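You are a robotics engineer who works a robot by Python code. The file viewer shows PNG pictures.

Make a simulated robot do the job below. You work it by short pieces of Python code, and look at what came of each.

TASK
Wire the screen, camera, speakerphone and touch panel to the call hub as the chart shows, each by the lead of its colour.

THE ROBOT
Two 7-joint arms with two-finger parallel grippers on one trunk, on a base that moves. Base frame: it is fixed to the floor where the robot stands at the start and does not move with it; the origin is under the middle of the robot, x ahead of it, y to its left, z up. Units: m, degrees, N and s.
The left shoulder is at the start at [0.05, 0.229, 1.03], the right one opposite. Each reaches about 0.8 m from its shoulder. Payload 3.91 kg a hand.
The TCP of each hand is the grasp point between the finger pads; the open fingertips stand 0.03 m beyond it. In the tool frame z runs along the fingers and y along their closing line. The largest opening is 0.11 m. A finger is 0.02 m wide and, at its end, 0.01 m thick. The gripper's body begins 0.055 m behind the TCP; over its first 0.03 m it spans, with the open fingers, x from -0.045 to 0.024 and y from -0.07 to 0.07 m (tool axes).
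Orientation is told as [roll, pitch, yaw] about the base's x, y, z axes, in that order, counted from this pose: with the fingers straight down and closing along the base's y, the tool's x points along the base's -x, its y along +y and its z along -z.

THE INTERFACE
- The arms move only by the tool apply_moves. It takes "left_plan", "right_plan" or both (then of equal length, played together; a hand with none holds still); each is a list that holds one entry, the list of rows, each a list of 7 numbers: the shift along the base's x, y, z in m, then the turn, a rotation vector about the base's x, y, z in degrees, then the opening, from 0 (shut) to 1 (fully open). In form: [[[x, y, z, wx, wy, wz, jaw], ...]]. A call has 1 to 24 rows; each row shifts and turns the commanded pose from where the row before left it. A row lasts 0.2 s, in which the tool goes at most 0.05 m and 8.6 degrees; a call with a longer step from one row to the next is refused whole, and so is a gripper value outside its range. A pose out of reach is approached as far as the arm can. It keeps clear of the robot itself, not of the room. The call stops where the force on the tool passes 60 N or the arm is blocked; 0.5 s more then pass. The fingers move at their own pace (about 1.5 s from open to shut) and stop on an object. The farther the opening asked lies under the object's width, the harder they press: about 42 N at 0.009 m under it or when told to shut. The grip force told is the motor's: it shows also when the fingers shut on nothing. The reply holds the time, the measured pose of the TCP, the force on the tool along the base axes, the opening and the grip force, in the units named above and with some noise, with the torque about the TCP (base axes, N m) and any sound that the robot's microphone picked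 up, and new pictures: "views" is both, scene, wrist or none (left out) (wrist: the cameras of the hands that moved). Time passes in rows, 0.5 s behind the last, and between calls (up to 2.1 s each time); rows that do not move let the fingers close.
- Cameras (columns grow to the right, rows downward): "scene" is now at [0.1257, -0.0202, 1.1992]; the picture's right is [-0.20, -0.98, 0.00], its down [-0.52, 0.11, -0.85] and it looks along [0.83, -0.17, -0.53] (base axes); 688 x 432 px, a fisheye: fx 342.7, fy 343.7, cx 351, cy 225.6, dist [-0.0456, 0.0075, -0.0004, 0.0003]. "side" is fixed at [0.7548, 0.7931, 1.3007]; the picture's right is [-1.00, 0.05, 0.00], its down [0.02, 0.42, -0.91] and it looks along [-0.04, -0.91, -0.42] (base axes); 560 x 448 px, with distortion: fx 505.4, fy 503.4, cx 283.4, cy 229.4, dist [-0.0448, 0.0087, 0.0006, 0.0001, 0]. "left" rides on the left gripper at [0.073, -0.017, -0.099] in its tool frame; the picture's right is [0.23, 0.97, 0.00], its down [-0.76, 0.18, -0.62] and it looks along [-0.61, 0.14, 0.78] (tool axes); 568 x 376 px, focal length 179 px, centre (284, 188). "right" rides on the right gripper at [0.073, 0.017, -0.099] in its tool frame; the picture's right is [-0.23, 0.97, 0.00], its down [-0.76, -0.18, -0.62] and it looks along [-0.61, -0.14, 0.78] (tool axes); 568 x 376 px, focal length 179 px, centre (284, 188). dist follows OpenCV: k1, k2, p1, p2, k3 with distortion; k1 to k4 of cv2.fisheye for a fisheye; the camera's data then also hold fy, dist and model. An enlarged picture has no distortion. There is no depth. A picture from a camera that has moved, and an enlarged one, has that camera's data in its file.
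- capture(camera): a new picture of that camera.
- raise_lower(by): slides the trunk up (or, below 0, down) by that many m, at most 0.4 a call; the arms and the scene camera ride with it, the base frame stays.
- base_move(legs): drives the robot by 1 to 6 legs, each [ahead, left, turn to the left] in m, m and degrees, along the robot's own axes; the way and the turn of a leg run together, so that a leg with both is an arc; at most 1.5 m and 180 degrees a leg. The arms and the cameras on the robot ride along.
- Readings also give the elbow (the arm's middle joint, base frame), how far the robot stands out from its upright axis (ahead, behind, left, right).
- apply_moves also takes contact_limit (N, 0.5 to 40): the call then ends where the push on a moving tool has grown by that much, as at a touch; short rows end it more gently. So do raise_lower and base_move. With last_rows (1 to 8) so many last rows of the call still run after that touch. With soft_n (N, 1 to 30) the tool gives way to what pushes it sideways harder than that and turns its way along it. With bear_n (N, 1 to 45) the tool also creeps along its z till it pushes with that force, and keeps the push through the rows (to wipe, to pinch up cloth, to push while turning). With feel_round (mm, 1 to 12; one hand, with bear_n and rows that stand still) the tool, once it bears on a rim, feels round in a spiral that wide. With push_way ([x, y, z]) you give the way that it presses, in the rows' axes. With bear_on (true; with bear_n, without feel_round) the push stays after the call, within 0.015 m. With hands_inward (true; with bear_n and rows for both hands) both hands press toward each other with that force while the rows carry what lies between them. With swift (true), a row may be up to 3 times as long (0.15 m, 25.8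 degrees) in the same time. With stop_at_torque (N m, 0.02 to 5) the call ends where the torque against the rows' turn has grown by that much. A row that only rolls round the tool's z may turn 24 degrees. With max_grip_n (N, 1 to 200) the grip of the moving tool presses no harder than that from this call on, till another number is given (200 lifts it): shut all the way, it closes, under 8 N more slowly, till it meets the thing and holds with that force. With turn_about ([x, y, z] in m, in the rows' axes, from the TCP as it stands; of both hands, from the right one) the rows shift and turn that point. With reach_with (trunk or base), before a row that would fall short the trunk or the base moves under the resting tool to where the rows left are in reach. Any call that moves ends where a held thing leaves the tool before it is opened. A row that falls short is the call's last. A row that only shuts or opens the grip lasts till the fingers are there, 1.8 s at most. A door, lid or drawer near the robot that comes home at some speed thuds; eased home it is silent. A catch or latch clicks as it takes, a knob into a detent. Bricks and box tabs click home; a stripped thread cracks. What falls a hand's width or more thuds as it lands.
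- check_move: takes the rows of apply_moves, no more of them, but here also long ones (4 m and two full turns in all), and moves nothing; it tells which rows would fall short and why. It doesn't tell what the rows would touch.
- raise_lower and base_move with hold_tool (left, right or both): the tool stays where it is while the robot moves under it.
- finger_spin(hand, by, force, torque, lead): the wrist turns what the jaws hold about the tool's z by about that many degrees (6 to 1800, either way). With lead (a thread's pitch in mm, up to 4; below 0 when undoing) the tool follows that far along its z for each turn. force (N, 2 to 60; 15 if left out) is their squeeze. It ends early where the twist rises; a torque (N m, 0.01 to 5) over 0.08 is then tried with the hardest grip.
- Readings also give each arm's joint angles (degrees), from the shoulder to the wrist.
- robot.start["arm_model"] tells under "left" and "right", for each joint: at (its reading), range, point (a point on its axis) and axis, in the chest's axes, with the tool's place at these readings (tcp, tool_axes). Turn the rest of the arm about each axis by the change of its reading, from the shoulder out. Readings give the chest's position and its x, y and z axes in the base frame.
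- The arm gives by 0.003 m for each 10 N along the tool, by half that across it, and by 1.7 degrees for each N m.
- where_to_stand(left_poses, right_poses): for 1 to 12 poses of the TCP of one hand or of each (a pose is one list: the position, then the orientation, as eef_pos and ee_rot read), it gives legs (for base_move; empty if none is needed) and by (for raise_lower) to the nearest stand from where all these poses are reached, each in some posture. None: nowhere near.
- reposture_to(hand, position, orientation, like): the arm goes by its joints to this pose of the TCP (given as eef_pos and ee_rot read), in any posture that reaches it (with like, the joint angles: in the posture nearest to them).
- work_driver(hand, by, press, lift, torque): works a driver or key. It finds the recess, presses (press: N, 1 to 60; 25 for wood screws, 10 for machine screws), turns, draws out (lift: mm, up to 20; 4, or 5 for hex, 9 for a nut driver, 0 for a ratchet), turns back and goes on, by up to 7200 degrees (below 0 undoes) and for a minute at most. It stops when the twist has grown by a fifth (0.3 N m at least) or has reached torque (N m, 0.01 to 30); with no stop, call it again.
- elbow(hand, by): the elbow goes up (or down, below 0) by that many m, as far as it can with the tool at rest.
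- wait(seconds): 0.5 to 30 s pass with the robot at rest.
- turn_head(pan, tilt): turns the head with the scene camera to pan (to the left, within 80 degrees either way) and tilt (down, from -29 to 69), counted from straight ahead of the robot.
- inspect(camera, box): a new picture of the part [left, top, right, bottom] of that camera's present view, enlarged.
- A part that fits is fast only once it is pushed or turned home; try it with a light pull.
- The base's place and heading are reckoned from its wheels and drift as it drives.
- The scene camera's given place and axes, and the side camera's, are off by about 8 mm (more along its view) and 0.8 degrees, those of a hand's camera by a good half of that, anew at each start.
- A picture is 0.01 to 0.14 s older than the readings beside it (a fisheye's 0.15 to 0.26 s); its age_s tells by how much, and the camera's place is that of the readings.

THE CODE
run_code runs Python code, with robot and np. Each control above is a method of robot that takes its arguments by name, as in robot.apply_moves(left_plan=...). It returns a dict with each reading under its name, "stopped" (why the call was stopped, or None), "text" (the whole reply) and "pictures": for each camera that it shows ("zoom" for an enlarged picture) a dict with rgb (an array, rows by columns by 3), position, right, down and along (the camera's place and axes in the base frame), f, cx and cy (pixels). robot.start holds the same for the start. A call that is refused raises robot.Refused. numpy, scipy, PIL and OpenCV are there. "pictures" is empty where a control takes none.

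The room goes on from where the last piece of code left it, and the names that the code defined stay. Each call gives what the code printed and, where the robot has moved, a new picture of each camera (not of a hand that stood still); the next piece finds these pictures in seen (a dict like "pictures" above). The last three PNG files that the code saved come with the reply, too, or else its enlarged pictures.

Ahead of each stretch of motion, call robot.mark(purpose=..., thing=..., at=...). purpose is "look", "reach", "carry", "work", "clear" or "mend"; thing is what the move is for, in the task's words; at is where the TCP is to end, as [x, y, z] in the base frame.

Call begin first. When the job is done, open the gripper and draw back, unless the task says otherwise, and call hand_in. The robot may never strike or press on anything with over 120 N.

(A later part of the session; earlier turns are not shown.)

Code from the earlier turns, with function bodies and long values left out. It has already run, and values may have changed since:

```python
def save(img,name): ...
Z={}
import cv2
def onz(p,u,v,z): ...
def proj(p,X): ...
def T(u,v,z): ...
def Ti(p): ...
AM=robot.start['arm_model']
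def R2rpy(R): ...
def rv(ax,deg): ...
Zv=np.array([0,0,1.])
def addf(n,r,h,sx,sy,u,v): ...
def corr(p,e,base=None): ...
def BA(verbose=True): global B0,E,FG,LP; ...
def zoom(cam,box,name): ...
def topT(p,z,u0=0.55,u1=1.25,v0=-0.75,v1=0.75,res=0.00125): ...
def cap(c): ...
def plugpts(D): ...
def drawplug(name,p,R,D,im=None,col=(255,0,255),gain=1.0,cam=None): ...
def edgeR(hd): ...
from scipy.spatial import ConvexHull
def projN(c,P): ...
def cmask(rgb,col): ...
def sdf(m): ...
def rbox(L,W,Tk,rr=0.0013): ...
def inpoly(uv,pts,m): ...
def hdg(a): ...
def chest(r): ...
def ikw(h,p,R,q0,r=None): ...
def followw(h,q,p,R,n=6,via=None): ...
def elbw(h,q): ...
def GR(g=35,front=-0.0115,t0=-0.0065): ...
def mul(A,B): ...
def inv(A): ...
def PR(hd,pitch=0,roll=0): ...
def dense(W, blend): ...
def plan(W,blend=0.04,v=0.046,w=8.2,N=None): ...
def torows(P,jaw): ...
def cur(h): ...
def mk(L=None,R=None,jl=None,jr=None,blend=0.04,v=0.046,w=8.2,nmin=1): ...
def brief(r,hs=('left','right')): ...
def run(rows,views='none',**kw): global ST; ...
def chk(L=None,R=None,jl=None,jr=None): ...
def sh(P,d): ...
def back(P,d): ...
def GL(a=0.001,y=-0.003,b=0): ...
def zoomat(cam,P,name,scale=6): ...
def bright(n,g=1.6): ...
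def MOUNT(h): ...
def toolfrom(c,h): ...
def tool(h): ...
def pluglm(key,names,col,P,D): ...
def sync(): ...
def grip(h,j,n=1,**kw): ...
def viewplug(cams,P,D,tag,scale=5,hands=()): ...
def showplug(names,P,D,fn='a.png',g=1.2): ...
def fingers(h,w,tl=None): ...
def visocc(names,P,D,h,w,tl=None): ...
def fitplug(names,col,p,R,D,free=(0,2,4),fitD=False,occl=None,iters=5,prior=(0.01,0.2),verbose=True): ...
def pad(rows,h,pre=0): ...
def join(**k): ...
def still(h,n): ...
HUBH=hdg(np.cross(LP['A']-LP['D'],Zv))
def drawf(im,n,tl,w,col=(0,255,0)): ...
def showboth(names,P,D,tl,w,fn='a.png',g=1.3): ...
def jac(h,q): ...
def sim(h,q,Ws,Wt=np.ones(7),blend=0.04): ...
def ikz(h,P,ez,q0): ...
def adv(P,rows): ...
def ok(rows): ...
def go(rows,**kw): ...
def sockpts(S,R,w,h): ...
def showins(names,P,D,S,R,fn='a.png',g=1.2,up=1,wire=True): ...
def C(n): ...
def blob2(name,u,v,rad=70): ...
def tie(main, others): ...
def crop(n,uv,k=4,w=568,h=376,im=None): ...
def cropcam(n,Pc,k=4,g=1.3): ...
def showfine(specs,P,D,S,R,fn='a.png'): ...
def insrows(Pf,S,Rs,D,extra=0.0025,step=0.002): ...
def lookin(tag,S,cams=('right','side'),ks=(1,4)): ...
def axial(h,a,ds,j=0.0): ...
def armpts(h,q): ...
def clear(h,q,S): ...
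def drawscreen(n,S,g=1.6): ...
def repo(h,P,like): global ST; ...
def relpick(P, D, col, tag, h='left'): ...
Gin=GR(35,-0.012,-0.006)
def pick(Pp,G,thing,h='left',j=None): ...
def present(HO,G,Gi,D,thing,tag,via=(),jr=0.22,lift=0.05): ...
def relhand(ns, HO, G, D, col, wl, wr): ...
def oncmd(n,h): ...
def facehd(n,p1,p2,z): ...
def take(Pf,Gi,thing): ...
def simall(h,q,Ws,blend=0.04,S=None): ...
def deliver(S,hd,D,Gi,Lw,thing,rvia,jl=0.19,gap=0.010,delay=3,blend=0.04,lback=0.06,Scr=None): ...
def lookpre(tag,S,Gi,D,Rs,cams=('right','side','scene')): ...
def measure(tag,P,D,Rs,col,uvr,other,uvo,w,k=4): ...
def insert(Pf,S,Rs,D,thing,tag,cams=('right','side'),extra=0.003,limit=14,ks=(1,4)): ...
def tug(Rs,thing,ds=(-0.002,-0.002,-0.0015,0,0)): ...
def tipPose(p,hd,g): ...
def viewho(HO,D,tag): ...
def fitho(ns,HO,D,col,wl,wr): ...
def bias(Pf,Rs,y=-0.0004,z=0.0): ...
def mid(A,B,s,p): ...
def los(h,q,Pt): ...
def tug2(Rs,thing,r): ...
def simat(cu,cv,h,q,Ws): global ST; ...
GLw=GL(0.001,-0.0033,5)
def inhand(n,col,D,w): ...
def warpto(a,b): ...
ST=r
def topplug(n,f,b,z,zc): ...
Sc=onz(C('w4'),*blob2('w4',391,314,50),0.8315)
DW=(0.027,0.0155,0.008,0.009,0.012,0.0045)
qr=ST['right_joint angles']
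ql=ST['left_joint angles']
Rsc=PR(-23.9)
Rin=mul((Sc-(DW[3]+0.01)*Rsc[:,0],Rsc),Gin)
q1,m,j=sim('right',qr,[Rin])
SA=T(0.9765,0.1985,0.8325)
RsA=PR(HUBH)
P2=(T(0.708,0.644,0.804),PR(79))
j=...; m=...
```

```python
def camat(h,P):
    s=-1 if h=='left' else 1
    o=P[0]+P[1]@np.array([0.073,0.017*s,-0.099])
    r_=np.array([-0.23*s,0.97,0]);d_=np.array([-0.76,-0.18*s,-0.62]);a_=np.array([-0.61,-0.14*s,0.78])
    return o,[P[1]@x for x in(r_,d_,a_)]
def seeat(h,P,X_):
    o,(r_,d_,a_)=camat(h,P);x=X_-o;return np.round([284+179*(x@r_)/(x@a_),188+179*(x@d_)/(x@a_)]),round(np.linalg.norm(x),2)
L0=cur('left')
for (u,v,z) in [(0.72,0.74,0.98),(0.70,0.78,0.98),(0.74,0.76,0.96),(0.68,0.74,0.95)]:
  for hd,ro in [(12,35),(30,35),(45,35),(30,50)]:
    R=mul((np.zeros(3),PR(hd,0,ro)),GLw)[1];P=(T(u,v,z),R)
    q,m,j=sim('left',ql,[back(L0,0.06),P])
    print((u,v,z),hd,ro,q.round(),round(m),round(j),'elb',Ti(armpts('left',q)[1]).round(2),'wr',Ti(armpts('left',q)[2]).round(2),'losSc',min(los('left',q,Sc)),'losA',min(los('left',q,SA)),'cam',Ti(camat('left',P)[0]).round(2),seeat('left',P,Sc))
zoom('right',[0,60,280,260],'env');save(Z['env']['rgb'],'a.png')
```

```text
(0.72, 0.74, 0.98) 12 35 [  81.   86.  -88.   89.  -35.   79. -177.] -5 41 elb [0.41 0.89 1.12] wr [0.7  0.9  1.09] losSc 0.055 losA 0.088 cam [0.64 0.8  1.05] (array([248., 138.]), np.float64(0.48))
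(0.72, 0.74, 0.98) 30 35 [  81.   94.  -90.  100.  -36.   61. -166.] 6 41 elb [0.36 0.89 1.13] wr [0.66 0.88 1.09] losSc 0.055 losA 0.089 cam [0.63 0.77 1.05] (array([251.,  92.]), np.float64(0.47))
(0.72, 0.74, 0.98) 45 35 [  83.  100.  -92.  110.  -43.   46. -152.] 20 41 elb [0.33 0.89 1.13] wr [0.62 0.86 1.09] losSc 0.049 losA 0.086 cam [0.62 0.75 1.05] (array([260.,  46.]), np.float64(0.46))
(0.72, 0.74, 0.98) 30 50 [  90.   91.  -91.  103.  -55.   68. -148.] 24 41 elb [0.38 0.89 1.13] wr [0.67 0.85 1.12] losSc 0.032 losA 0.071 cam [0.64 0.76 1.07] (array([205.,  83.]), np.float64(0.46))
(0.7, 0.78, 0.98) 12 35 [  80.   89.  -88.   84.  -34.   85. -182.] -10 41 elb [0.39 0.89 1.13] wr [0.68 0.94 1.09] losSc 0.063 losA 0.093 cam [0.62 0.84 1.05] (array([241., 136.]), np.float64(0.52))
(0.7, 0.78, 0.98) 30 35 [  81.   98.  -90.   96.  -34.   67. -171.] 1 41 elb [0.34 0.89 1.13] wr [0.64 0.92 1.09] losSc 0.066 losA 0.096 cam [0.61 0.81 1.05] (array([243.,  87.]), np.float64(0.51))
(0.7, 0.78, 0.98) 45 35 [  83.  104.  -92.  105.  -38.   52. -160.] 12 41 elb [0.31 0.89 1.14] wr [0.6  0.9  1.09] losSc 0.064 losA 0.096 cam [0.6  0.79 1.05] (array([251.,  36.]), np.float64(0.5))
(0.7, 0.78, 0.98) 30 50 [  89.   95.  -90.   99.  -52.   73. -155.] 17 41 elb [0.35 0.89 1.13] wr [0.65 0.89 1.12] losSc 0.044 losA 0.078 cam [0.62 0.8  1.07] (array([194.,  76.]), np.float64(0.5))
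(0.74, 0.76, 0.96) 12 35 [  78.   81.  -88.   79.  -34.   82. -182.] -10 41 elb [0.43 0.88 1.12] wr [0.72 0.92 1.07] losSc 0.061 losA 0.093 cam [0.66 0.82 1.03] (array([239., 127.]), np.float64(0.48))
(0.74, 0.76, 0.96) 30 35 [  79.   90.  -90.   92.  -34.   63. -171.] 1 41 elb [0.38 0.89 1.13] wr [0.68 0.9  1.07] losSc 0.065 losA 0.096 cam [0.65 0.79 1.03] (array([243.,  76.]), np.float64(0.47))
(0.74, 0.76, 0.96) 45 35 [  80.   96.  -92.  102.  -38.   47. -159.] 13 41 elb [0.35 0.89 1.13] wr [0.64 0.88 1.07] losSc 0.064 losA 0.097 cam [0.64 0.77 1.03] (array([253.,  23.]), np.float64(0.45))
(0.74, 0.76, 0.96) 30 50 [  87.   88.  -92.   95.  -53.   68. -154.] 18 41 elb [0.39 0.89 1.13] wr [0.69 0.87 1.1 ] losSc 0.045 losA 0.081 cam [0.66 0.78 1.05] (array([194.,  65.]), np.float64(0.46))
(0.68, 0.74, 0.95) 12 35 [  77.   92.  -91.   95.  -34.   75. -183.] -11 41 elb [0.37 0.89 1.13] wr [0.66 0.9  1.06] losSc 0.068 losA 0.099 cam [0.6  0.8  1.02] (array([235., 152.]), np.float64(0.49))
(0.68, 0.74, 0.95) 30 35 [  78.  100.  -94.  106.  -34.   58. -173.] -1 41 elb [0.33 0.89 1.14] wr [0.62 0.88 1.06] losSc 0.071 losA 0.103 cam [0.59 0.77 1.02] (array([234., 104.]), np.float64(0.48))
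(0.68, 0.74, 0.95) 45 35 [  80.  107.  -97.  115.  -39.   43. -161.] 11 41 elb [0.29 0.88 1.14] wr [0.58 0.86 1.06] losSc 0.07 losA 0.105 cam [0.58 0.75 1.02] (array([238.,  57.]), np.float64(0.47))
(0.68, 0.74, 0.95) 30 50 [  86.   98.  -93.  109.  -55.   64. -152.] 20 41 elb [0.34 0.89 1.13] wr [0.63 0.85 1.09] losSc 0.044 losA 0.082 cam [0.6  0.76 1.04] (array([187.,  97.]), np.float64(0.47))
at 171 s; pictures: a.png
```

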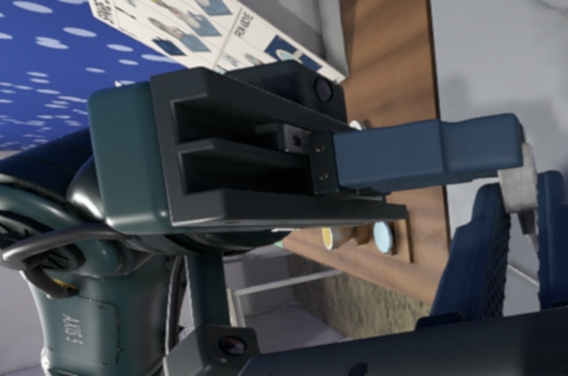

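```python
def hid(tl,X_,o):
    d=(o-X_)/np.linalg.norm(o-X_);P=(np.array([X_+d*s for s in np.arange(0,0.3,0.002)])-tl[0])@tl[1];out=[]
    for lo,hi in(([-.012,.007,-.055],[.012,.024,.03]),([-.012,-.024,-.055],[.012,-.007,.03]),([-.045,-.07,-.085],[.024,.07,-.055]),([-.05,-.05,-.2],[.05,.05,-.085])):
        lo,hi=np.array(lo),np.array(hi);e=np.maximum(lo-P,P-hi);out.append(round(float((np.linalg.norm(np.maximum(e,0),axis=1)+np.minimum(e.max(1),0)).min()),3))
    return out
tip=Sc-0.01*Rsc[:,0]
print('side',hid(Rin,Sc,np.array([0.7548,0.7931,1.3007])),hid(Rin,tip,np.array([0.7548,0.7931,1.3007])))
hc=seen['scene']['position'];print('head',Ti(hc),hid(Rin,Sc,hc),hid(Rin,tip,hc))
for (u,v,z) in [(0.78,0.72,0.96),(0.80,0.74,0.96),(0.76,0.74,0.97),(0.78,0.66,0.95)]:
  for hd,ro in [(25,42),(35,40),(45,35)]:
    R=mul((np.zeros(3),PR(hd,0,ro)),GLw)[1];P=(T(u,v,z),R)
    q,m,j=sim('left',ql,[back(L0,0.06),P]);o=camat('left',P)[0]
    print((u,v,z),hd,ro,round(m),round(j),'elb',Ti(armpts('left',q)[1]).round(2),'losA',min(los('left',q,SA)),'cam',Ti(o).round(2),seeat('left',P,Sc),hid(Rin,Sc,o),hid(Rin,tip,o))
```

```text
side [0.021, -0.0, -0.015, 0.003] [0.016, -0.004, -0.014, 0.001]
head [0.4423 0.3322 1.3002] [0.021, 0.027, 0.006, 0.012] [0.014, 0.019, -0.0, 0.01]
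(0.78, 0.72, 0.96) 25 42 10 41 elb [0.44 0.88 1.12] losA 0.082 cam [0.69 0.75 1.04] (array([233.,  82.]), np.float64(0.42)) [0.024, 0.008, -0.005, 0.025] [0.018, 0.002, -0.007, 0.023]
(0.78, 0.72, 0.96) 35 40 18 41 elb [0.42 0.89 1.12] losA 0.084 cam [0.69 0.74 1.04] (array([244.,  53.]), np.float64(0.41)) [0.024, 0.007, -0.008, 0.021] [0.017, 0.001, -0.01, 0.019]
(0.78, 0.72, 0.96) 45 35 21 41 elb [0.39 0.89 1.13] losA 0.089 cam [0.68 0.73 1.03] (array([269.,  23.]), np.float64(0.4)) [0.023, 0.005, -0.01, 0.017] [0.017, -0.001, -0.012, 0.016]
(0.8, 0.74, 0.96) 25 42 7 41 elb [0.46 0.88 1.12] losA 0.082 cam [0.71 0.77 1.04] (array([232.,  65.]), np.float64(0.43)) [0.025, 0.01, 0.001, 0.034] [0.018, 0.004, -0.002, 0.031]
(0.8, 0.74, 0.96) 35 40 14 41 elb [0.43 0.88 1.12] losA 0.085 cam [0.71 0.76 1.04] (array([245.,  33.]), np.float64(0.42)) [0.025, 0.009, -0.002, 0.03] [0.018, 0.003, -0.003, 0.028]
(0.8, 0.74, 0.96) 45 35 18 41 elb [0.41 0.89 1.12] losA 0.09 cam [0.7  0.75 1.03] (array([272.,  -0.]), np.float64(0.41)) [0.024, 0.008, -0.004, 0.027] [0.018, 0.002, -0.006, 0.025]
(0.76, 0.74, 0.97) 25 42 9 41 elb [0.42 0.89 1.13] losA 0.083 cam [0.67 0.77 1.05] (array([231.,  85.]), np.float64(0.45)) [0.024, 0.007, -0.006, 0.024] [0.018, 0.001, -0.008, 0.022]
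(0.76, 0.74, 0.97) 35 40 16 41 elb [0.39 0.89 1.13] losA 0.085 cam [0.67 0.76 1.05] (array([241.,  56.]), np.float64(0.44)) [0.024, 0.006, -0.009, 0.02] [0.017, 0.0, -0.01, 0.018]
(0.76, 0.74, 0.97) 45 35 19 41 elb [0.37 0.89 1.13] losA 0.089 cam [0.66 0.75 1.04] (array([265.,  25.]), np.float64(0.43)) [0.023, 0.004, -0.011, 0.017] [0.017, -0.001, -0.012, 0.015]
(0.78, 0.66, 0.95) 25 42 18 41 elb [0.45 0.88 1.12] losA 0.079 cam [0.69 0.69 1.03] (array([243., 104.]), np.float64(0.37)) [0.023, 0.005, -0.015, 0.011] [0.017, -0.0, -0.014, 0.009]
(0.78, 0.66, 0.95) 35 40 27 41 elb [0.43 0.88 1.12] losA 0.08 cam [0.69 0.68 1.03] (array([252.,  80.]), np.float64(0.37)) [0.023, 0.003, -0.015, 0.006] [0.017, -0.001, -0.014, 0.004]
(0.78, 0.66, 0.95) 45 35 28 33 elb [0.41 0.89 1.12] losA 0.083 cam [0.68 0.67 1.02] (array([272.,  56.]), np.float64(0.36)) [0.022, 0.001, -0.014, 0.001] [0.016, -0.003, -0.015, 0.0]
at 171 s; pictures: none, as the robot has not moved
```

```python
cs=cap('scene')
for uv in[(58,250),(3,262),(56,342),(56,400),(158,248),(120,420)]: print(uv,Ti(onz(cs,*uv,0.79)).round(2))
G2=GR(35,-0.010,-0.003+0.01*np.sin(np.radians(35)));Pg=mul(P2,G2)
def handpts(h,P):
    s=-1 if h=='left' else 1
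    L=[[x,y,z] for x in(-.045,.024) for y in(-.07,0,.07) for z in(-.055,-.085)]+[[0,y,z] for y in(-.025,.025) for z in(.03,-.01)]+[[.095,.017*s,-.09],[.095,.017*s,-.12]]+[[x,y,-.15] for x in(-.05,.05) for y in(-.05,.05)]
    return P[0]+np.array(L)@P[1].T
RP=np.vstack([handpts('right',X_) for X_ in(Pg,sh(Pg,[0,0,0.06]),back(Rin,0.06))])
res=[]
for u in(0.76,0.79,0.82,0.85):
 for v in(0.72,0.76,0.80):
  for z in(0.91,0.94,0.97):
   for hd in(5,15,25,35):
    for ro in(35,45,55,65):
        R=mul((np.zeros(3),PR(hd,0,ro)),GLw)[1];P=(T(u,v,z),R);o=camat('left',P)[0]
        h_=min(hid(Rin,tip,o)[2:]+hid(Rin,Sc,o));uv=seeat('left',P,Sc)[0]
        if h_<0.005 or not(25<uv[1]<170 and 30<uv[0]<540): continue
        cl=np.linalg.norm(handpts('left',P)[:,None]-RP[None],axis=2).min()
        if cl<0.07: continue
        res.append((u,v,z,hd,ro,h_,uv,round(cl,3),P))
print(len(res));out=[]
for x in res:
    q,m,j=sim('left',ql,[x[-1]])
    if m>6: out.append((x[:-1],round(m),min(los('left',q,SA)),Ti(armpts('left',q)[2]).round(2)))
for o in sorted(out,key=lambda o:-o[0][5])[:25]: print(o)
```

```text
(58, 250) [1.23 1.12 0.79]
(3, 262) [1.19 1.43 0.79]
(56, 342) [0.86 0.92 0.79]
(56, 400) [0.7  0.85 0.79]
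(158, 248) [1.19 0.71 0.79]
(120, 420) [0.68 0.68 0.79]
216
((0.82, 0.76, 0.91, 15, 65, 0.009, array([104.,  59.]), np.float64(0.126)), 7, np.float64(0.049), array([0.82, 0.84, 1.08]))
((0.85, 0.72, 0.91, 15, 65, 0.009, array([124.,  50.]), np.float64(0.099)), 10, np.float64(0.034), array([0.85, 0.8 , 1.08]))
((0.79, 0.8, 0.94, 25, 55, 0.006, array([155.,  33.]), np.float64(0.151)), 8, np.float64(0.075), array([0.76, 0.91, 1.1 ]))
((0.85, 0.72, 0.94, 25, 45, 0.006, array([225.,  37.]), np.float64(0.106)), 8, np.float64(0.062), array([0.81, 0.85, 1.07]))
((0.85, 0.76, 0.97, 15, 65, 0.006, array([148.,  44.]), np.float64(0.144)), 7, np.float64(0.022), array([0.85, 0.84, 1.14]))
((0.82, 0.72, 0.91, 25, 45, 0.005, array([203.,  52.]), np.float64(0.107)), 6, np.float64(0.078), array([0.78, 0.85, 1.04]))
((0.82, 0.76, 0.94, 15, 65, 0.005, array([128.,  62.]), np.float64(0.123)), 9, np.float64(0.043), array([0.82, 0.84, 1.11]))
((0.82, 0.76, 0.94, 25, 55, 0.005, array([171.,  29.]), np.float64(0.13)), 12, np.float64(0.061), array([0.79, 0.87, 1.1 ]))
at 171 s; pictures: none, as the robot has not moved
```

```python
LPK=(T(0.81,0.76,0.925),mul((np.zeros(3),PR(24,0,50)),GLw)[1])
o=camat('left',LPK)[0];print(hid(Rin,tip,o),hid(Rin,Sc,o),seeat('left',LPK,Sc))
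q,m,j=sim('left',ql,[back(L0,0.06),LPK]);print(m,los('left',q,SA))
assert m>6
r,Rs=deliver(Sc,-23.9,DW,Gin,[LPK],'white lead',[(-0.05,0.01,0.03)],delay=4,gap=0.012)
P,ns=lookpre('c1',Sc,Gin,DW,Rs,cams=('right','left','side'))
```

```text
[0.019, 0.004, 0.007, 0.041] [0.026, 0.011, 0.009, 0.043] (array([181.,  44.]), np.float64(0.42))
6.272683988627449 [np.float64(0.074), np.float64(0.079), np.float64(0.246)]
left end q [  83.   71.  -92.   74.  -49.   71. -166.] margin 6 j6min 41 screen clearance 9 elbow [0.48 0.87 1.12]
right end q [  81.  -17. -105.   61. -126.   85.  109.] margin 6 j6min 53 screen clearance 9 elbow [0.66 0.23 1.08]
left [0.7835 0.4442 0.9552] F [0.3 0.7 0.9] w 0.0208 g 0.0 q [  83.   52.  -93.  103.  -53.   41. -143.] elb [0.57 0.82 1.1 ]  err [-0.5  2.1 -0. ] mm [-0.2  0.2  0.2] deg
t 171.9 stopped: None ["left joints allow a turn about the tool's z of: [30.0, -360.0]"]
left [0.81   0.7612 0.9255] F [0.5 0.4 0.1] w 0.0208 g 0.0 q [  82.   71.  -90.   74.  -50.   72. -166.] elb [0.48 0.87 1.12]  err [0.  1.2 0.5] mm [ 0.2 -0.3 -0.1] deg
right [0.8298 0.468  0.8482] F [-0.7  0.1  0.2] w 0.0146 g 41.7 q [  81.  -16. -105.   61. -126.   85.  109.] elb [0.65 0.23 1.08]  err [-0.3 -0.6 -1.9] mm [-0.3 -0.1 -0.1] deg
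t 174.9 stopped: None ["left joints allow a turn about the tool's z of: [10.0, -350.0]", "right joints allow a turn about the tool's z of: [80.0, -280.0]"]
cell 568 445
c1right socket at [277. 134.]
c1left socket at [275. 208.]
c1side socket at [273. 213.]
at 175 s; pictures: scene, right, left, side, a.png
```

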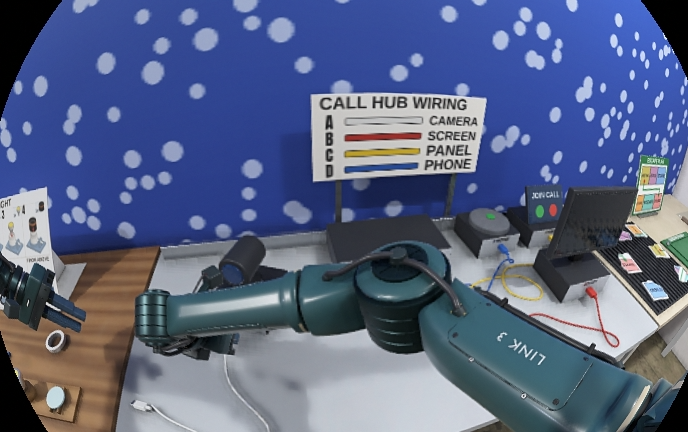

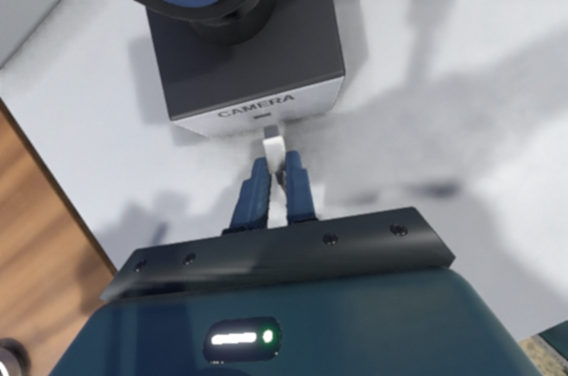

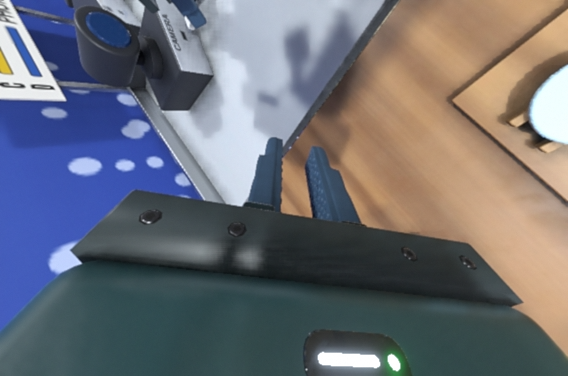

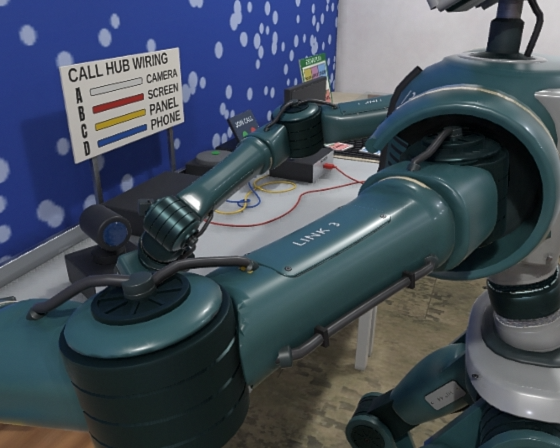

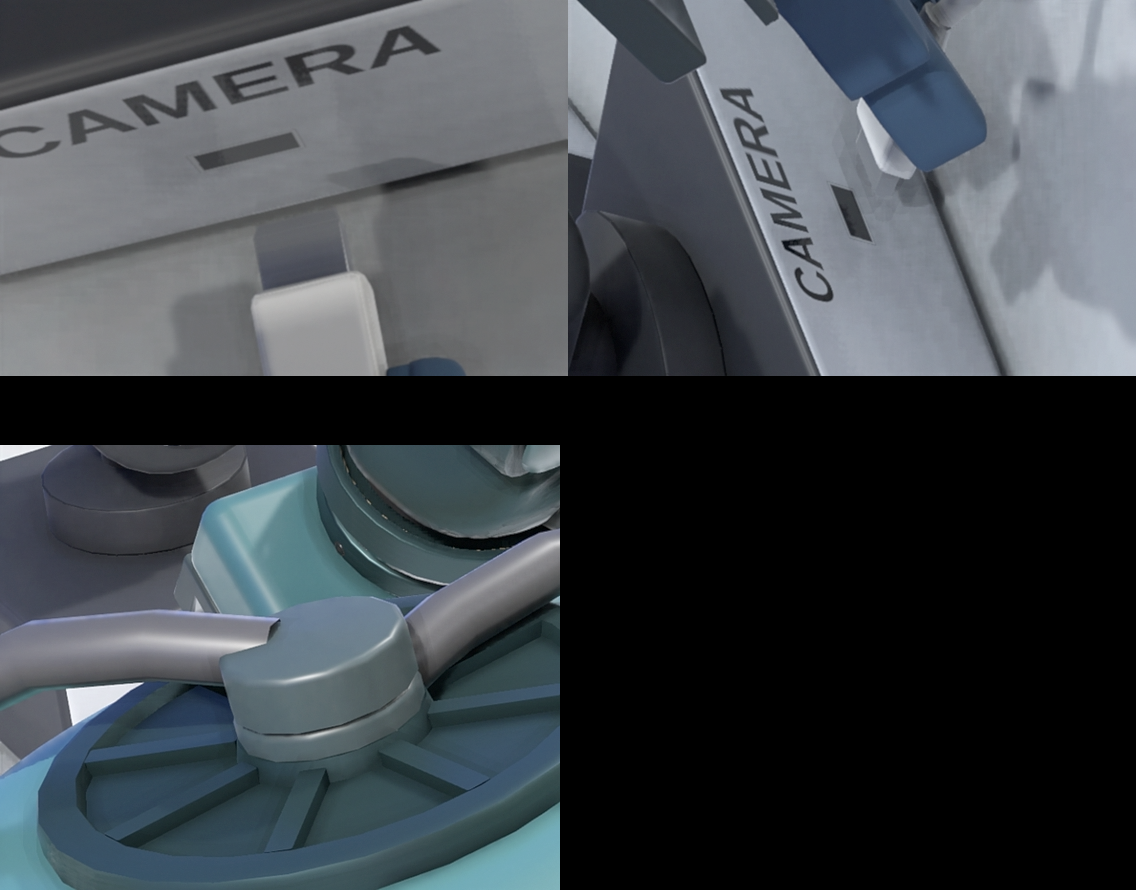

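```python
S=tie(('c1right',*blob2('c1right',247,151)),[('c1left',*blob2('c1left',284,212,30))])
print('vs plan',(Rs.T@(S-Sc)*1000).round(1))
a_=onz(C('c1right'),0,274,0.80);b_=onz(C('c1right'),567,140,0.80);d_=a_-b_;print('bottom edge hd',np.degrees(np.arctan2(d_[1],d_[0]))+25.5-90,'dist',(Rs.T@((a_+b_)/2-S)*1000).round(1))
print('plug in socket frame',(Rs.T@(P[0]-S)*1000).round(2))
showfine([('c1right',2),('c1left',4)],P,DW,S,Rs)
```

```text
c1right blob 1656 246.4 151.2
c1left blob 968 282.9 212.8
socket [0.8838 0.4496 0.8323] shifts [array([ 1.7, -0.4,  0.7])]
vs plan [-1.5  4.4  0.8]
bottom edge hd -24.153035074926436 dist [  2.    3.9 -32.3]
plug in socket frame [-19.46  -4.36  -0.83]
cell 568 376
at 175 s; pictures: a.png
```

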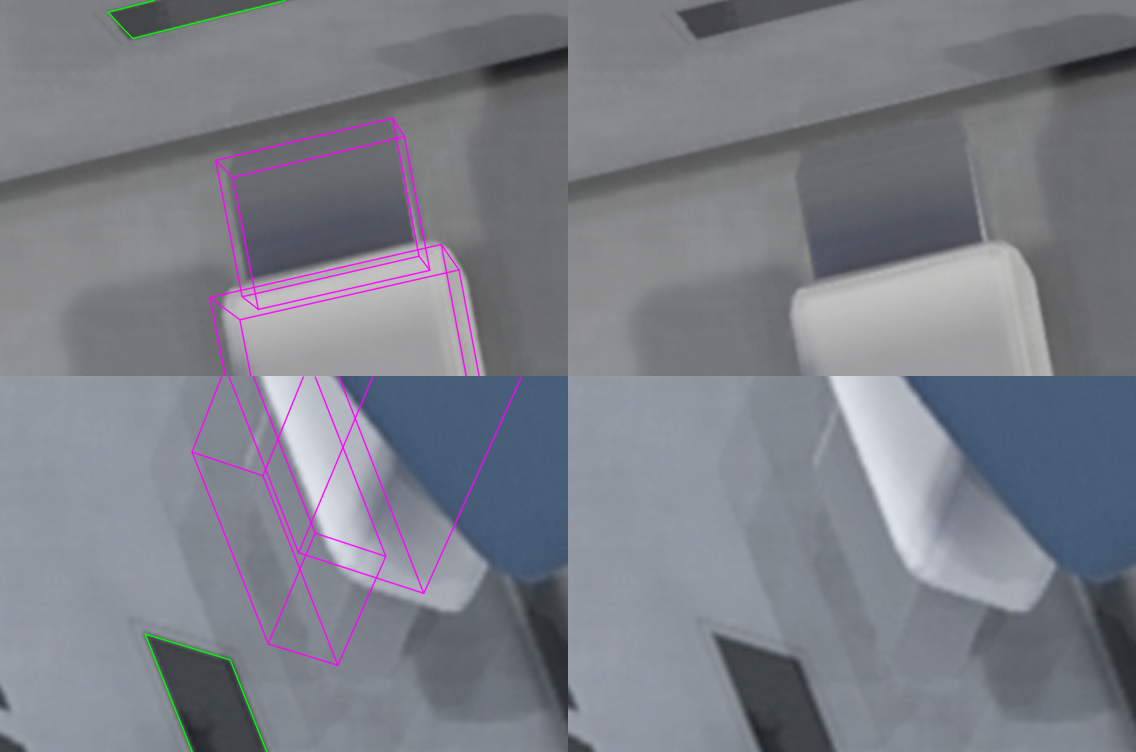

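```python
def outl(n,Pp,D,k,ctr=None,g=1.3,S_=None,Rs_=None):
    c=cropcam(n,Pp[0] if ctr is None else ctr,k,g);im=c['rgb'].copy()
    uv=projN(c,Pp[0]+rbox(*D[:3])@Pp[1].T);h=ConvexHull(uv).vertices
    cv2.polylines(im,[(uv[h]*16).astype(np.int32)],True,(255,0,255),1,cv2.LINE_AA,4)
    uv=projN(c,Pp[0]+plugpts(D)[1]@Pp[1].T);h=ConvexHull(uv).vertices
    cv2.polylines(im,[(uv[h]*16).astype(np.int32)],True,(255,160,0),1,cv2.LINE_AA,4)
    if S_ is not None: cv2.polylines(im,[(projN(c,sockpts(S_,Rs_,D[4]+.001,D[5]+.001))*16).astype(np.int32)],True,(0,255,0),1,cv2.LINE_AA,4)
    return im
dr=P[0]-C('c1right')['position'];dr/=np.linalg.norm(dr);print(Rs.T@dr)
rowsim=[]
for dl in(0.0015,0.0025,0.0035):
    Pf=(P[0]+dr*dl+Rs@np.array([0,-0.0004,0]),P[1]);print(dl,(Rs.T@(Pf[0]-S)*1000).round(2))
    rowsim.append(np.hstack([outl('c1right',Pf,DW,1.5,S_=S,Rs_=Rs),outl('c1left',Pf,DW,3,ctr=P[0]+0.004*Rs[:,0],S_=S,Rs_=Rs)]))
save(np.vstack(rowsim),'a.png')
im=cropcam('c1left',P[0]+0.004*Rs[:,0],4,1.0)['rgb'].astype(float);lo,hi=np.percentile(im[100:300,150:400],[3,85]);save(cv2.resize(np.clip((im-lo)/(hi-lo)*255,0,255).astype(np.uint8),None,fx=1.5,fy=1.5),'b.png')
```

```text
[ 0.2255  0.1539 -0.962 ]
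0.0015 [-19.12  -4.53  -2.27]
0.0025 [-18.9   -4.38  -3.24]
0.0035 [-18.67  -4.23  -4.2 ]
at 175 s; pictures: a.png, b.png
```

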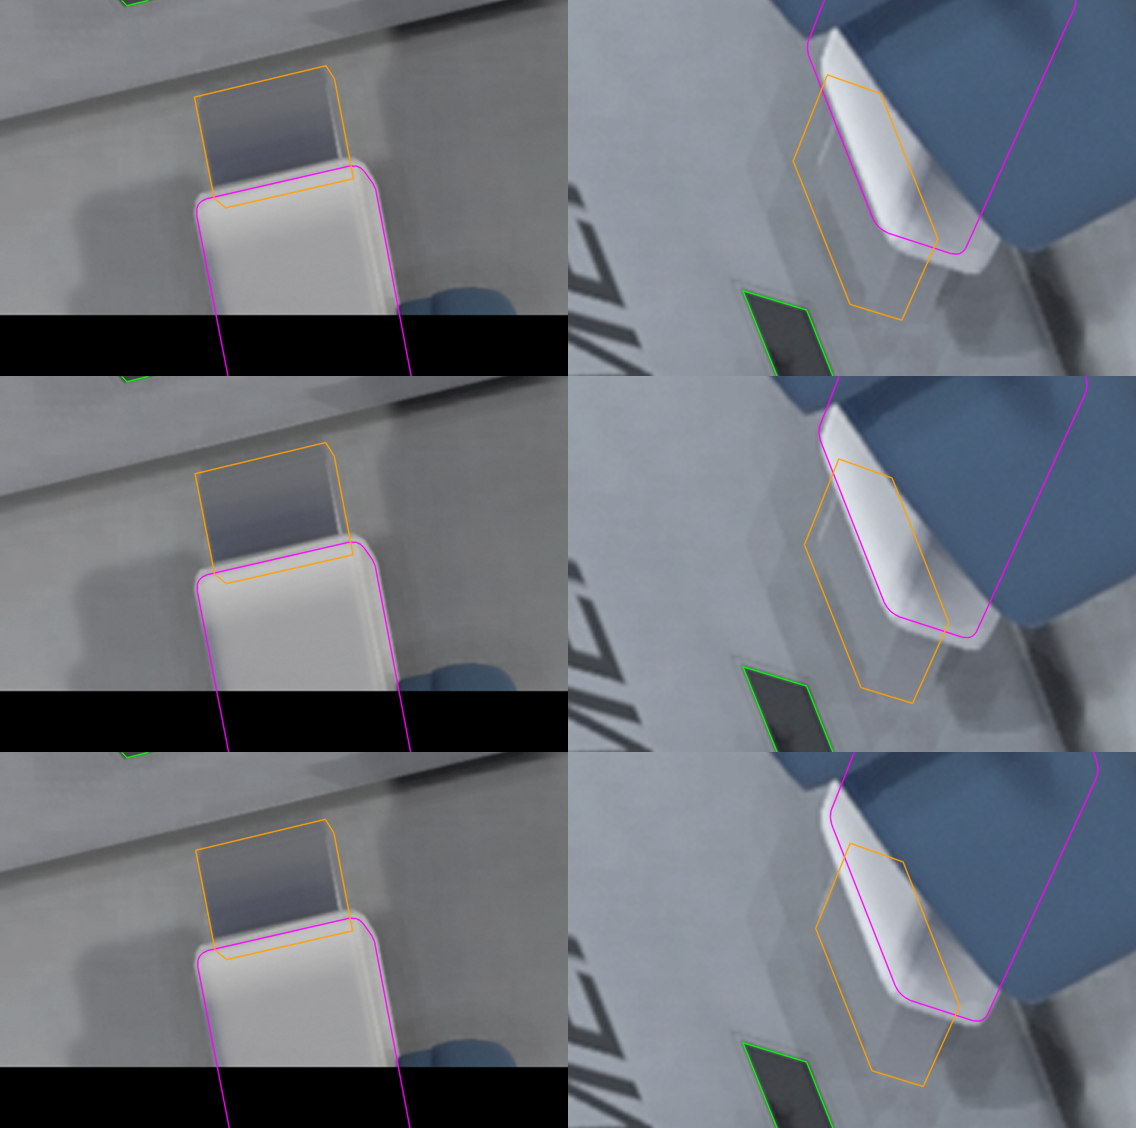

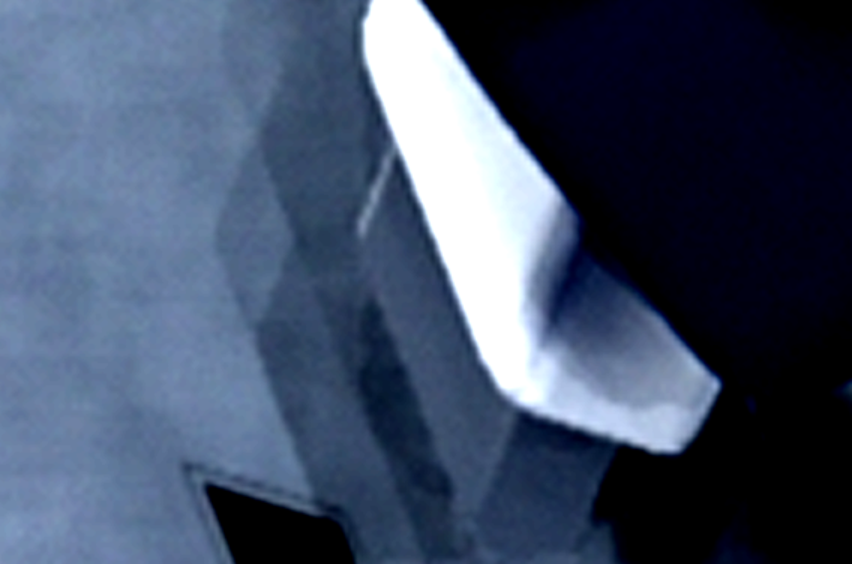

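```python
Pf=(P[0]+dr*0.0031+Rs@np.array([0.0005,-0.0004,0]),P[1]);print((Rs.T@(Pf[0]-S)*1000).round(2))
Gc=mul(inv(Pf),cur('right'))
rows={'right':insrows(Pf,S,Rs,DW,0.003)[:3]}
robot.mark(purpose='carry',thing='white lead',at=list(adv(cur('right'),rows['right'])[0]))
r=go(rows,contact_limit=6)
P,ns=lookpre('c2',S,Gc,DW,Rs,cams=('right','left'))
```

```text
[-18.26  -4.29  -3.81]
right [0.836  0.4695 0.8534] F [-0.2  0.5  0. ] w 0.0146 g 41.8 q [  81.  -17. -104.   59. -126.   85.  107.] elb [0.65 0.23 1.08]  err [-0.6 -0.9 -0.5] mm [-0.3 -0.1 -0.1] deg
t 176.0 stopped: None ["right joints allow a turn about the tool's z of: [70.0, -280.0]"]
cell 568 376
c2right socket at [280. 180.]
c2left socket at [283. 184.]
at 176 s; pictures: scene, right, side, a.png
```

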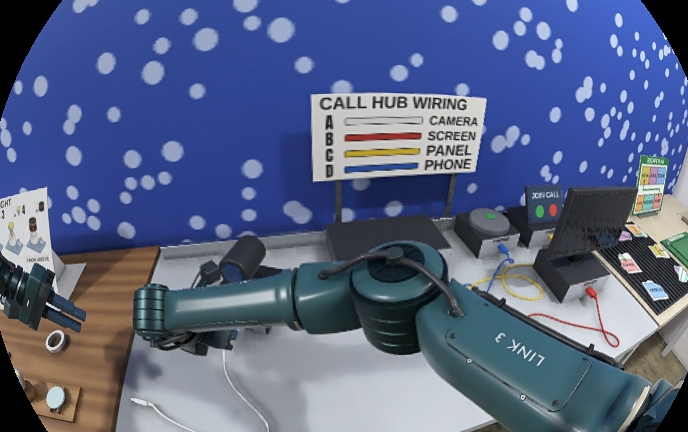

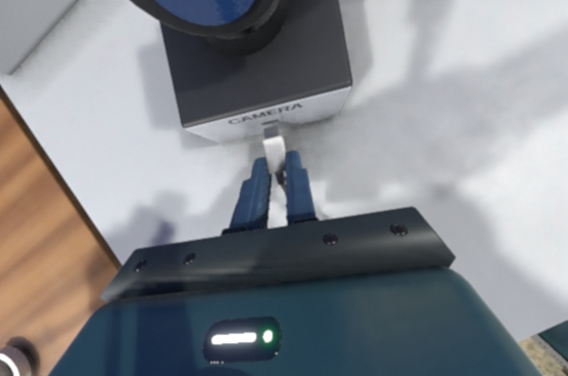

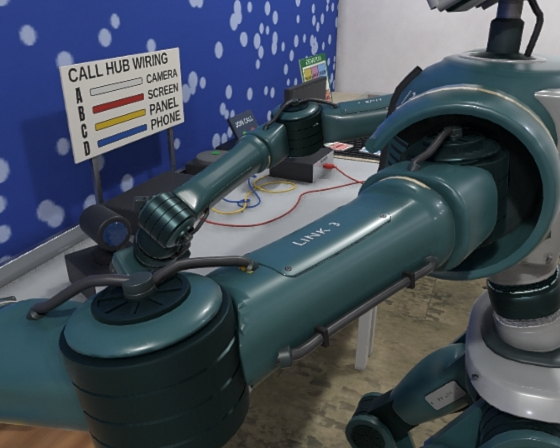

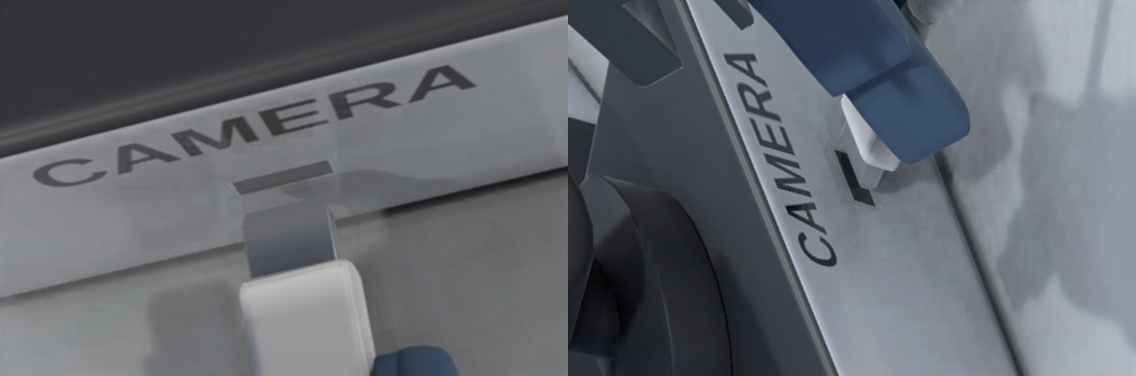

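```python
S2=tie(('c2right',283,177),[('c2left',286,177.5)])
dr=P[0]-C('c2right')['position'];dr/=np.linalg.norm(dr)
rowsim=[]
for dl in(-0.001,0.0,0.001):
    Pf=(P[0]+dr*dl,P[1]);print(dl,(Rs.T@(Pf[0]-S2)*1000).round(2))
    rowsim.append(np.hstack([outl('c2right',Pf,DW,1.8,ctr=P[0]+0.006*Rs[:,0],S_=S2,Rs_=Rs),outl('c2left',Pf,DW,3,ctr=P[0]+0.004*Rs[:,0],S_=S2,Rs_=Rs)]))
save(np.vstack(rowsim),'a.png')
```

```text
socket [0.884  0.449  0.8319] shifts [array([ 1.5, -0.3,  0.6])]
-0.001 [-13.64   0.32   1.43]
0.0 [-13.41   0.47   0.47]
0.001 [-13.19   0.62  -0.5 ]
at 176 s; pictures: a.png
```

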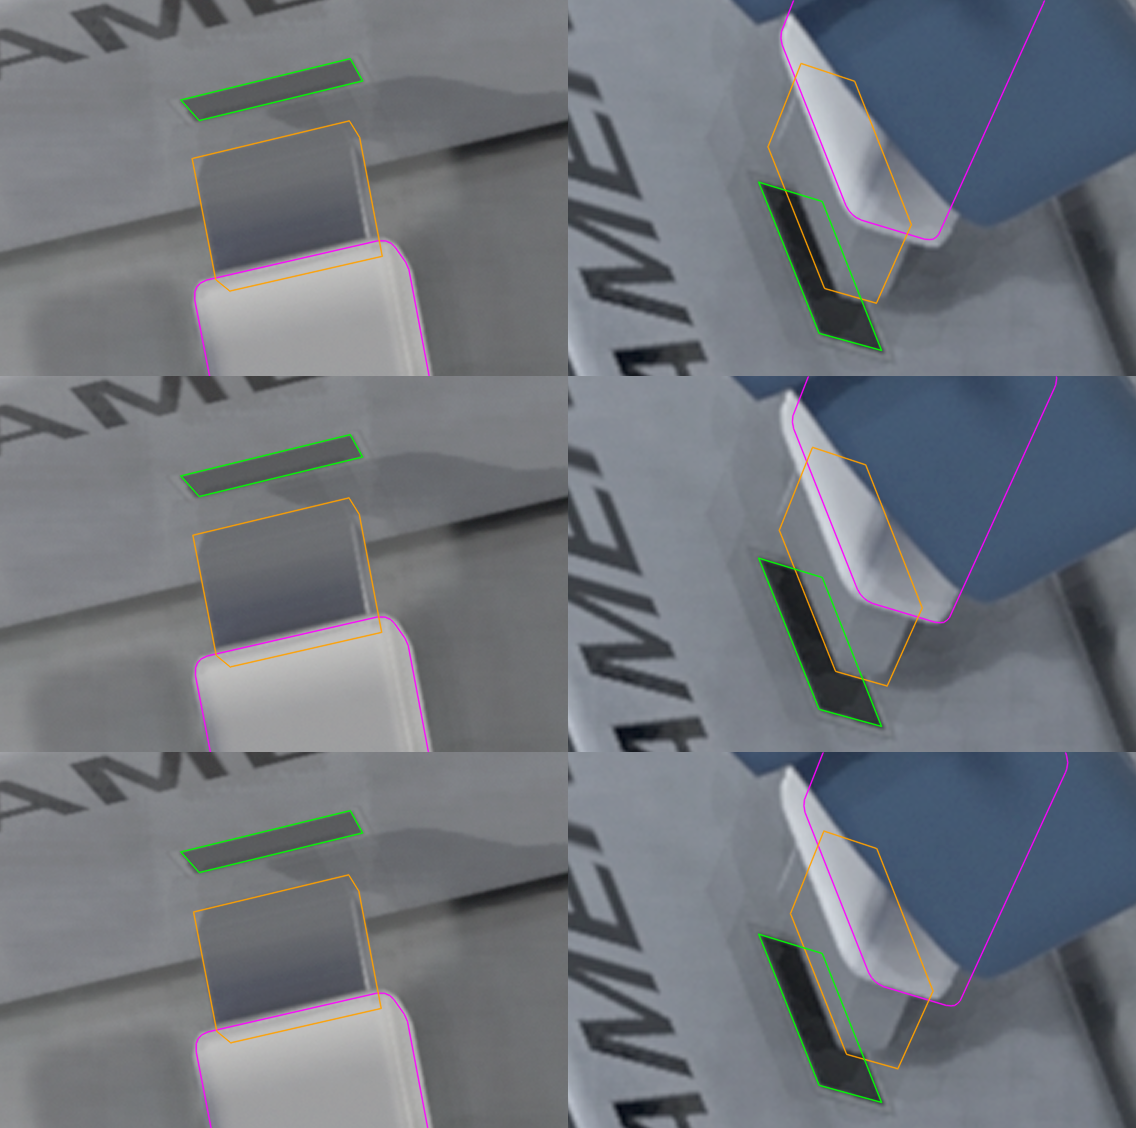

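```python
Pf=(P[0]+dr*-0.0003,P[1]);print((Rs.T@(Pf[0]-S2)*1000).round(2))
r=insert(Pf,S2,Rs,DW,'white lead','c3')
lookin('c3',S2,cams=('right','left'),ks=(1,2))
```

```text
[-13.48   0.42   0.75]
right [0.8454 0.4654 0.8528] F [-7.8  2.  -0.3] w 0.0146 g 41.9 q [  81.  -17. -104.   56. -125.   83.  105.] elb [0.65 0.23 1.08]  err [-6.1  2.  -0.3] mm [0.1 0.6 0.2] deg
t 178.7 stopped: None ["right joints allow a turn about the tool's z of: [80.0, -280.0]"]
moved [10.  -1.  -1.1] F [-8.  -1.3 -0.3] [0.17, 0.14, -0.03]
cell 568 376
at 179 s; pictures: scene, right, side, a.png
```

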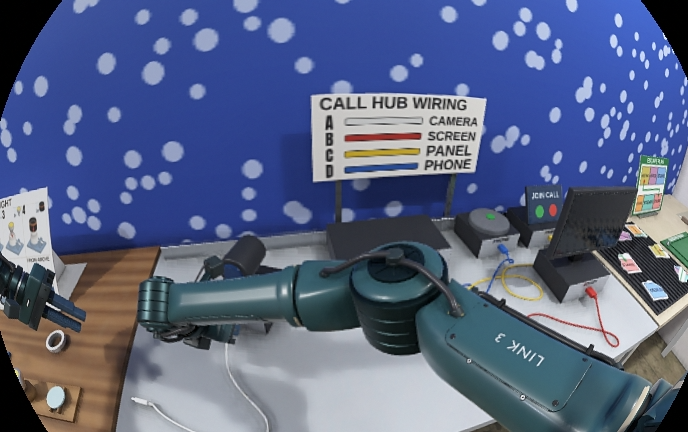

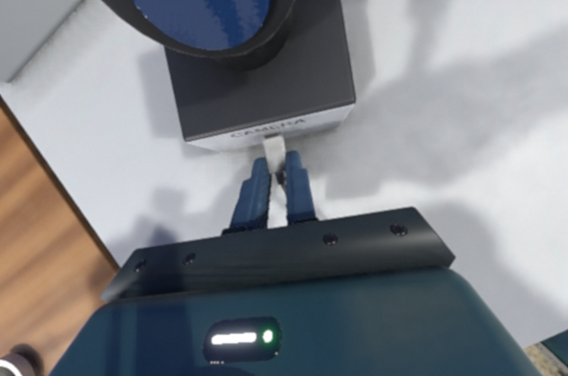

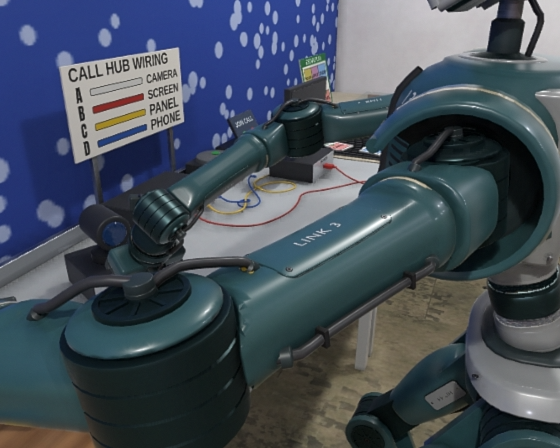

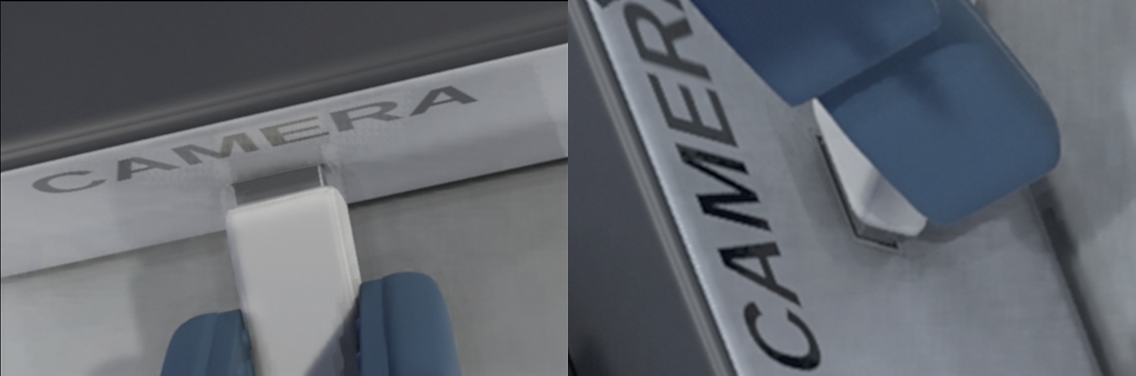

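```python
robot.mark(purpose='work',thing='white lead',at=list(S2+Rs@Gc[0]))
r=go(axial('right',Rs[:,0],[0.0015,0.0015,0.001]),contact_limit=8)
print((Rs.T@np.array(r['right_force'])).round(1),r['right_moment'])
lookin('c4',S2,cams=('right','left'),ks=(1,2))
```

```text
right [0.8494 0.4646 0.8537] F [-11.1   1.8   0.4] w 0.0146 g 41.7 q [  81.  -17. -104.   56. -125.   83.  104.] elb [0.65 0.23 1.08]  err [-5.8  2.9  0.6] mm [ 0.1  0.5 -0. ] deg
t 179.6 stopped: None ["right joints allow a turn about the tool's z of: [80.0, -280.0]", 'heard: snap']
[-10.8  -2.8   0.4] [0.07, 0.14, -0.13]
cell 568 376
at 180 s; pictures: scene, side, a.png
```

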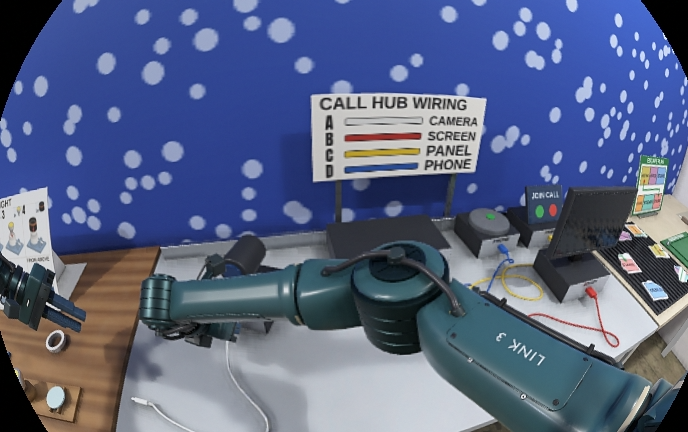

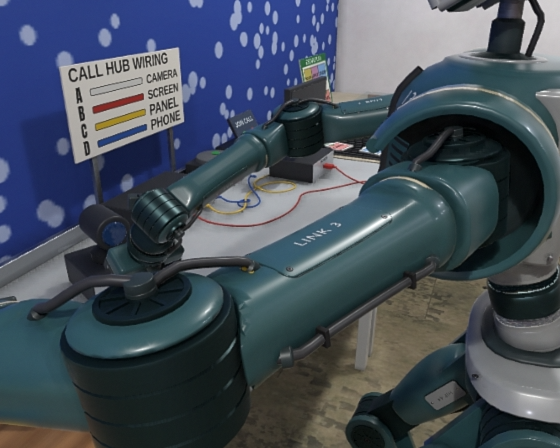

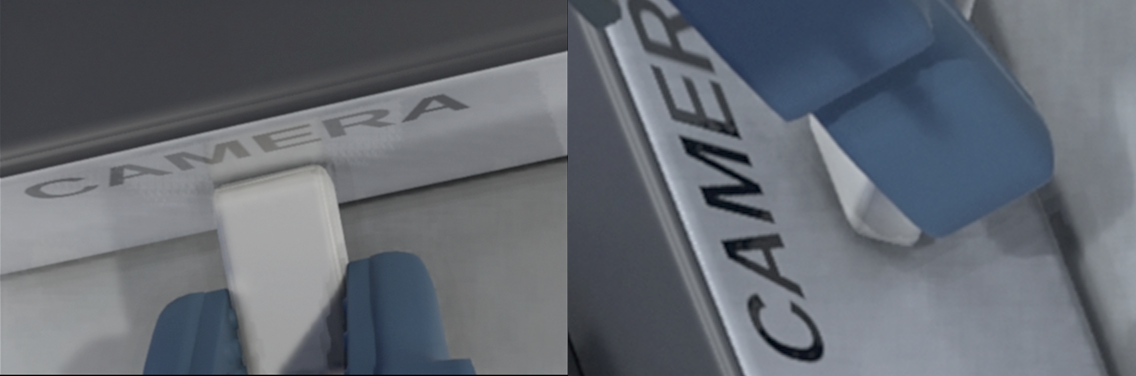

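```python
r=tug(Rs,'white lead',(-0.0032,-0.0032,-0.0016,0,0))
lookin('c5',S2,cams=('right','left'),ks=(1,2))
zoom('scene',[110,370,190,432],'w2s');save(Z['w2s']['rgb'],'b.png')
c=cap('left');print(proj(c,P2[0]))
zoomat('left',P2[0],'w2l',4);save(Z['w2l']['rgb'],'c.png')
```

```text
right [0.8494 0.4656 0.8512] F [ 4.4  1.5 -0.2] w 0.0146 g 42.3 q [  81.  -17. -104.   57. -126.   83.  106.] elb [0.65 0.23 1.08]  err [ 1.5  0.7 -1.9] mm [-0.2 -0.2  0. ] deg
t 180.7 stopped: None ["right joints allow a turn about the tool's z of: [80.0, -280.0]"]
pull F [ 3.4  3.2 -0.2]
cell 568 376
[360.1279 -38.5084]
at 181 s; pictures: scene, side, a.png, b.png, c.png
```

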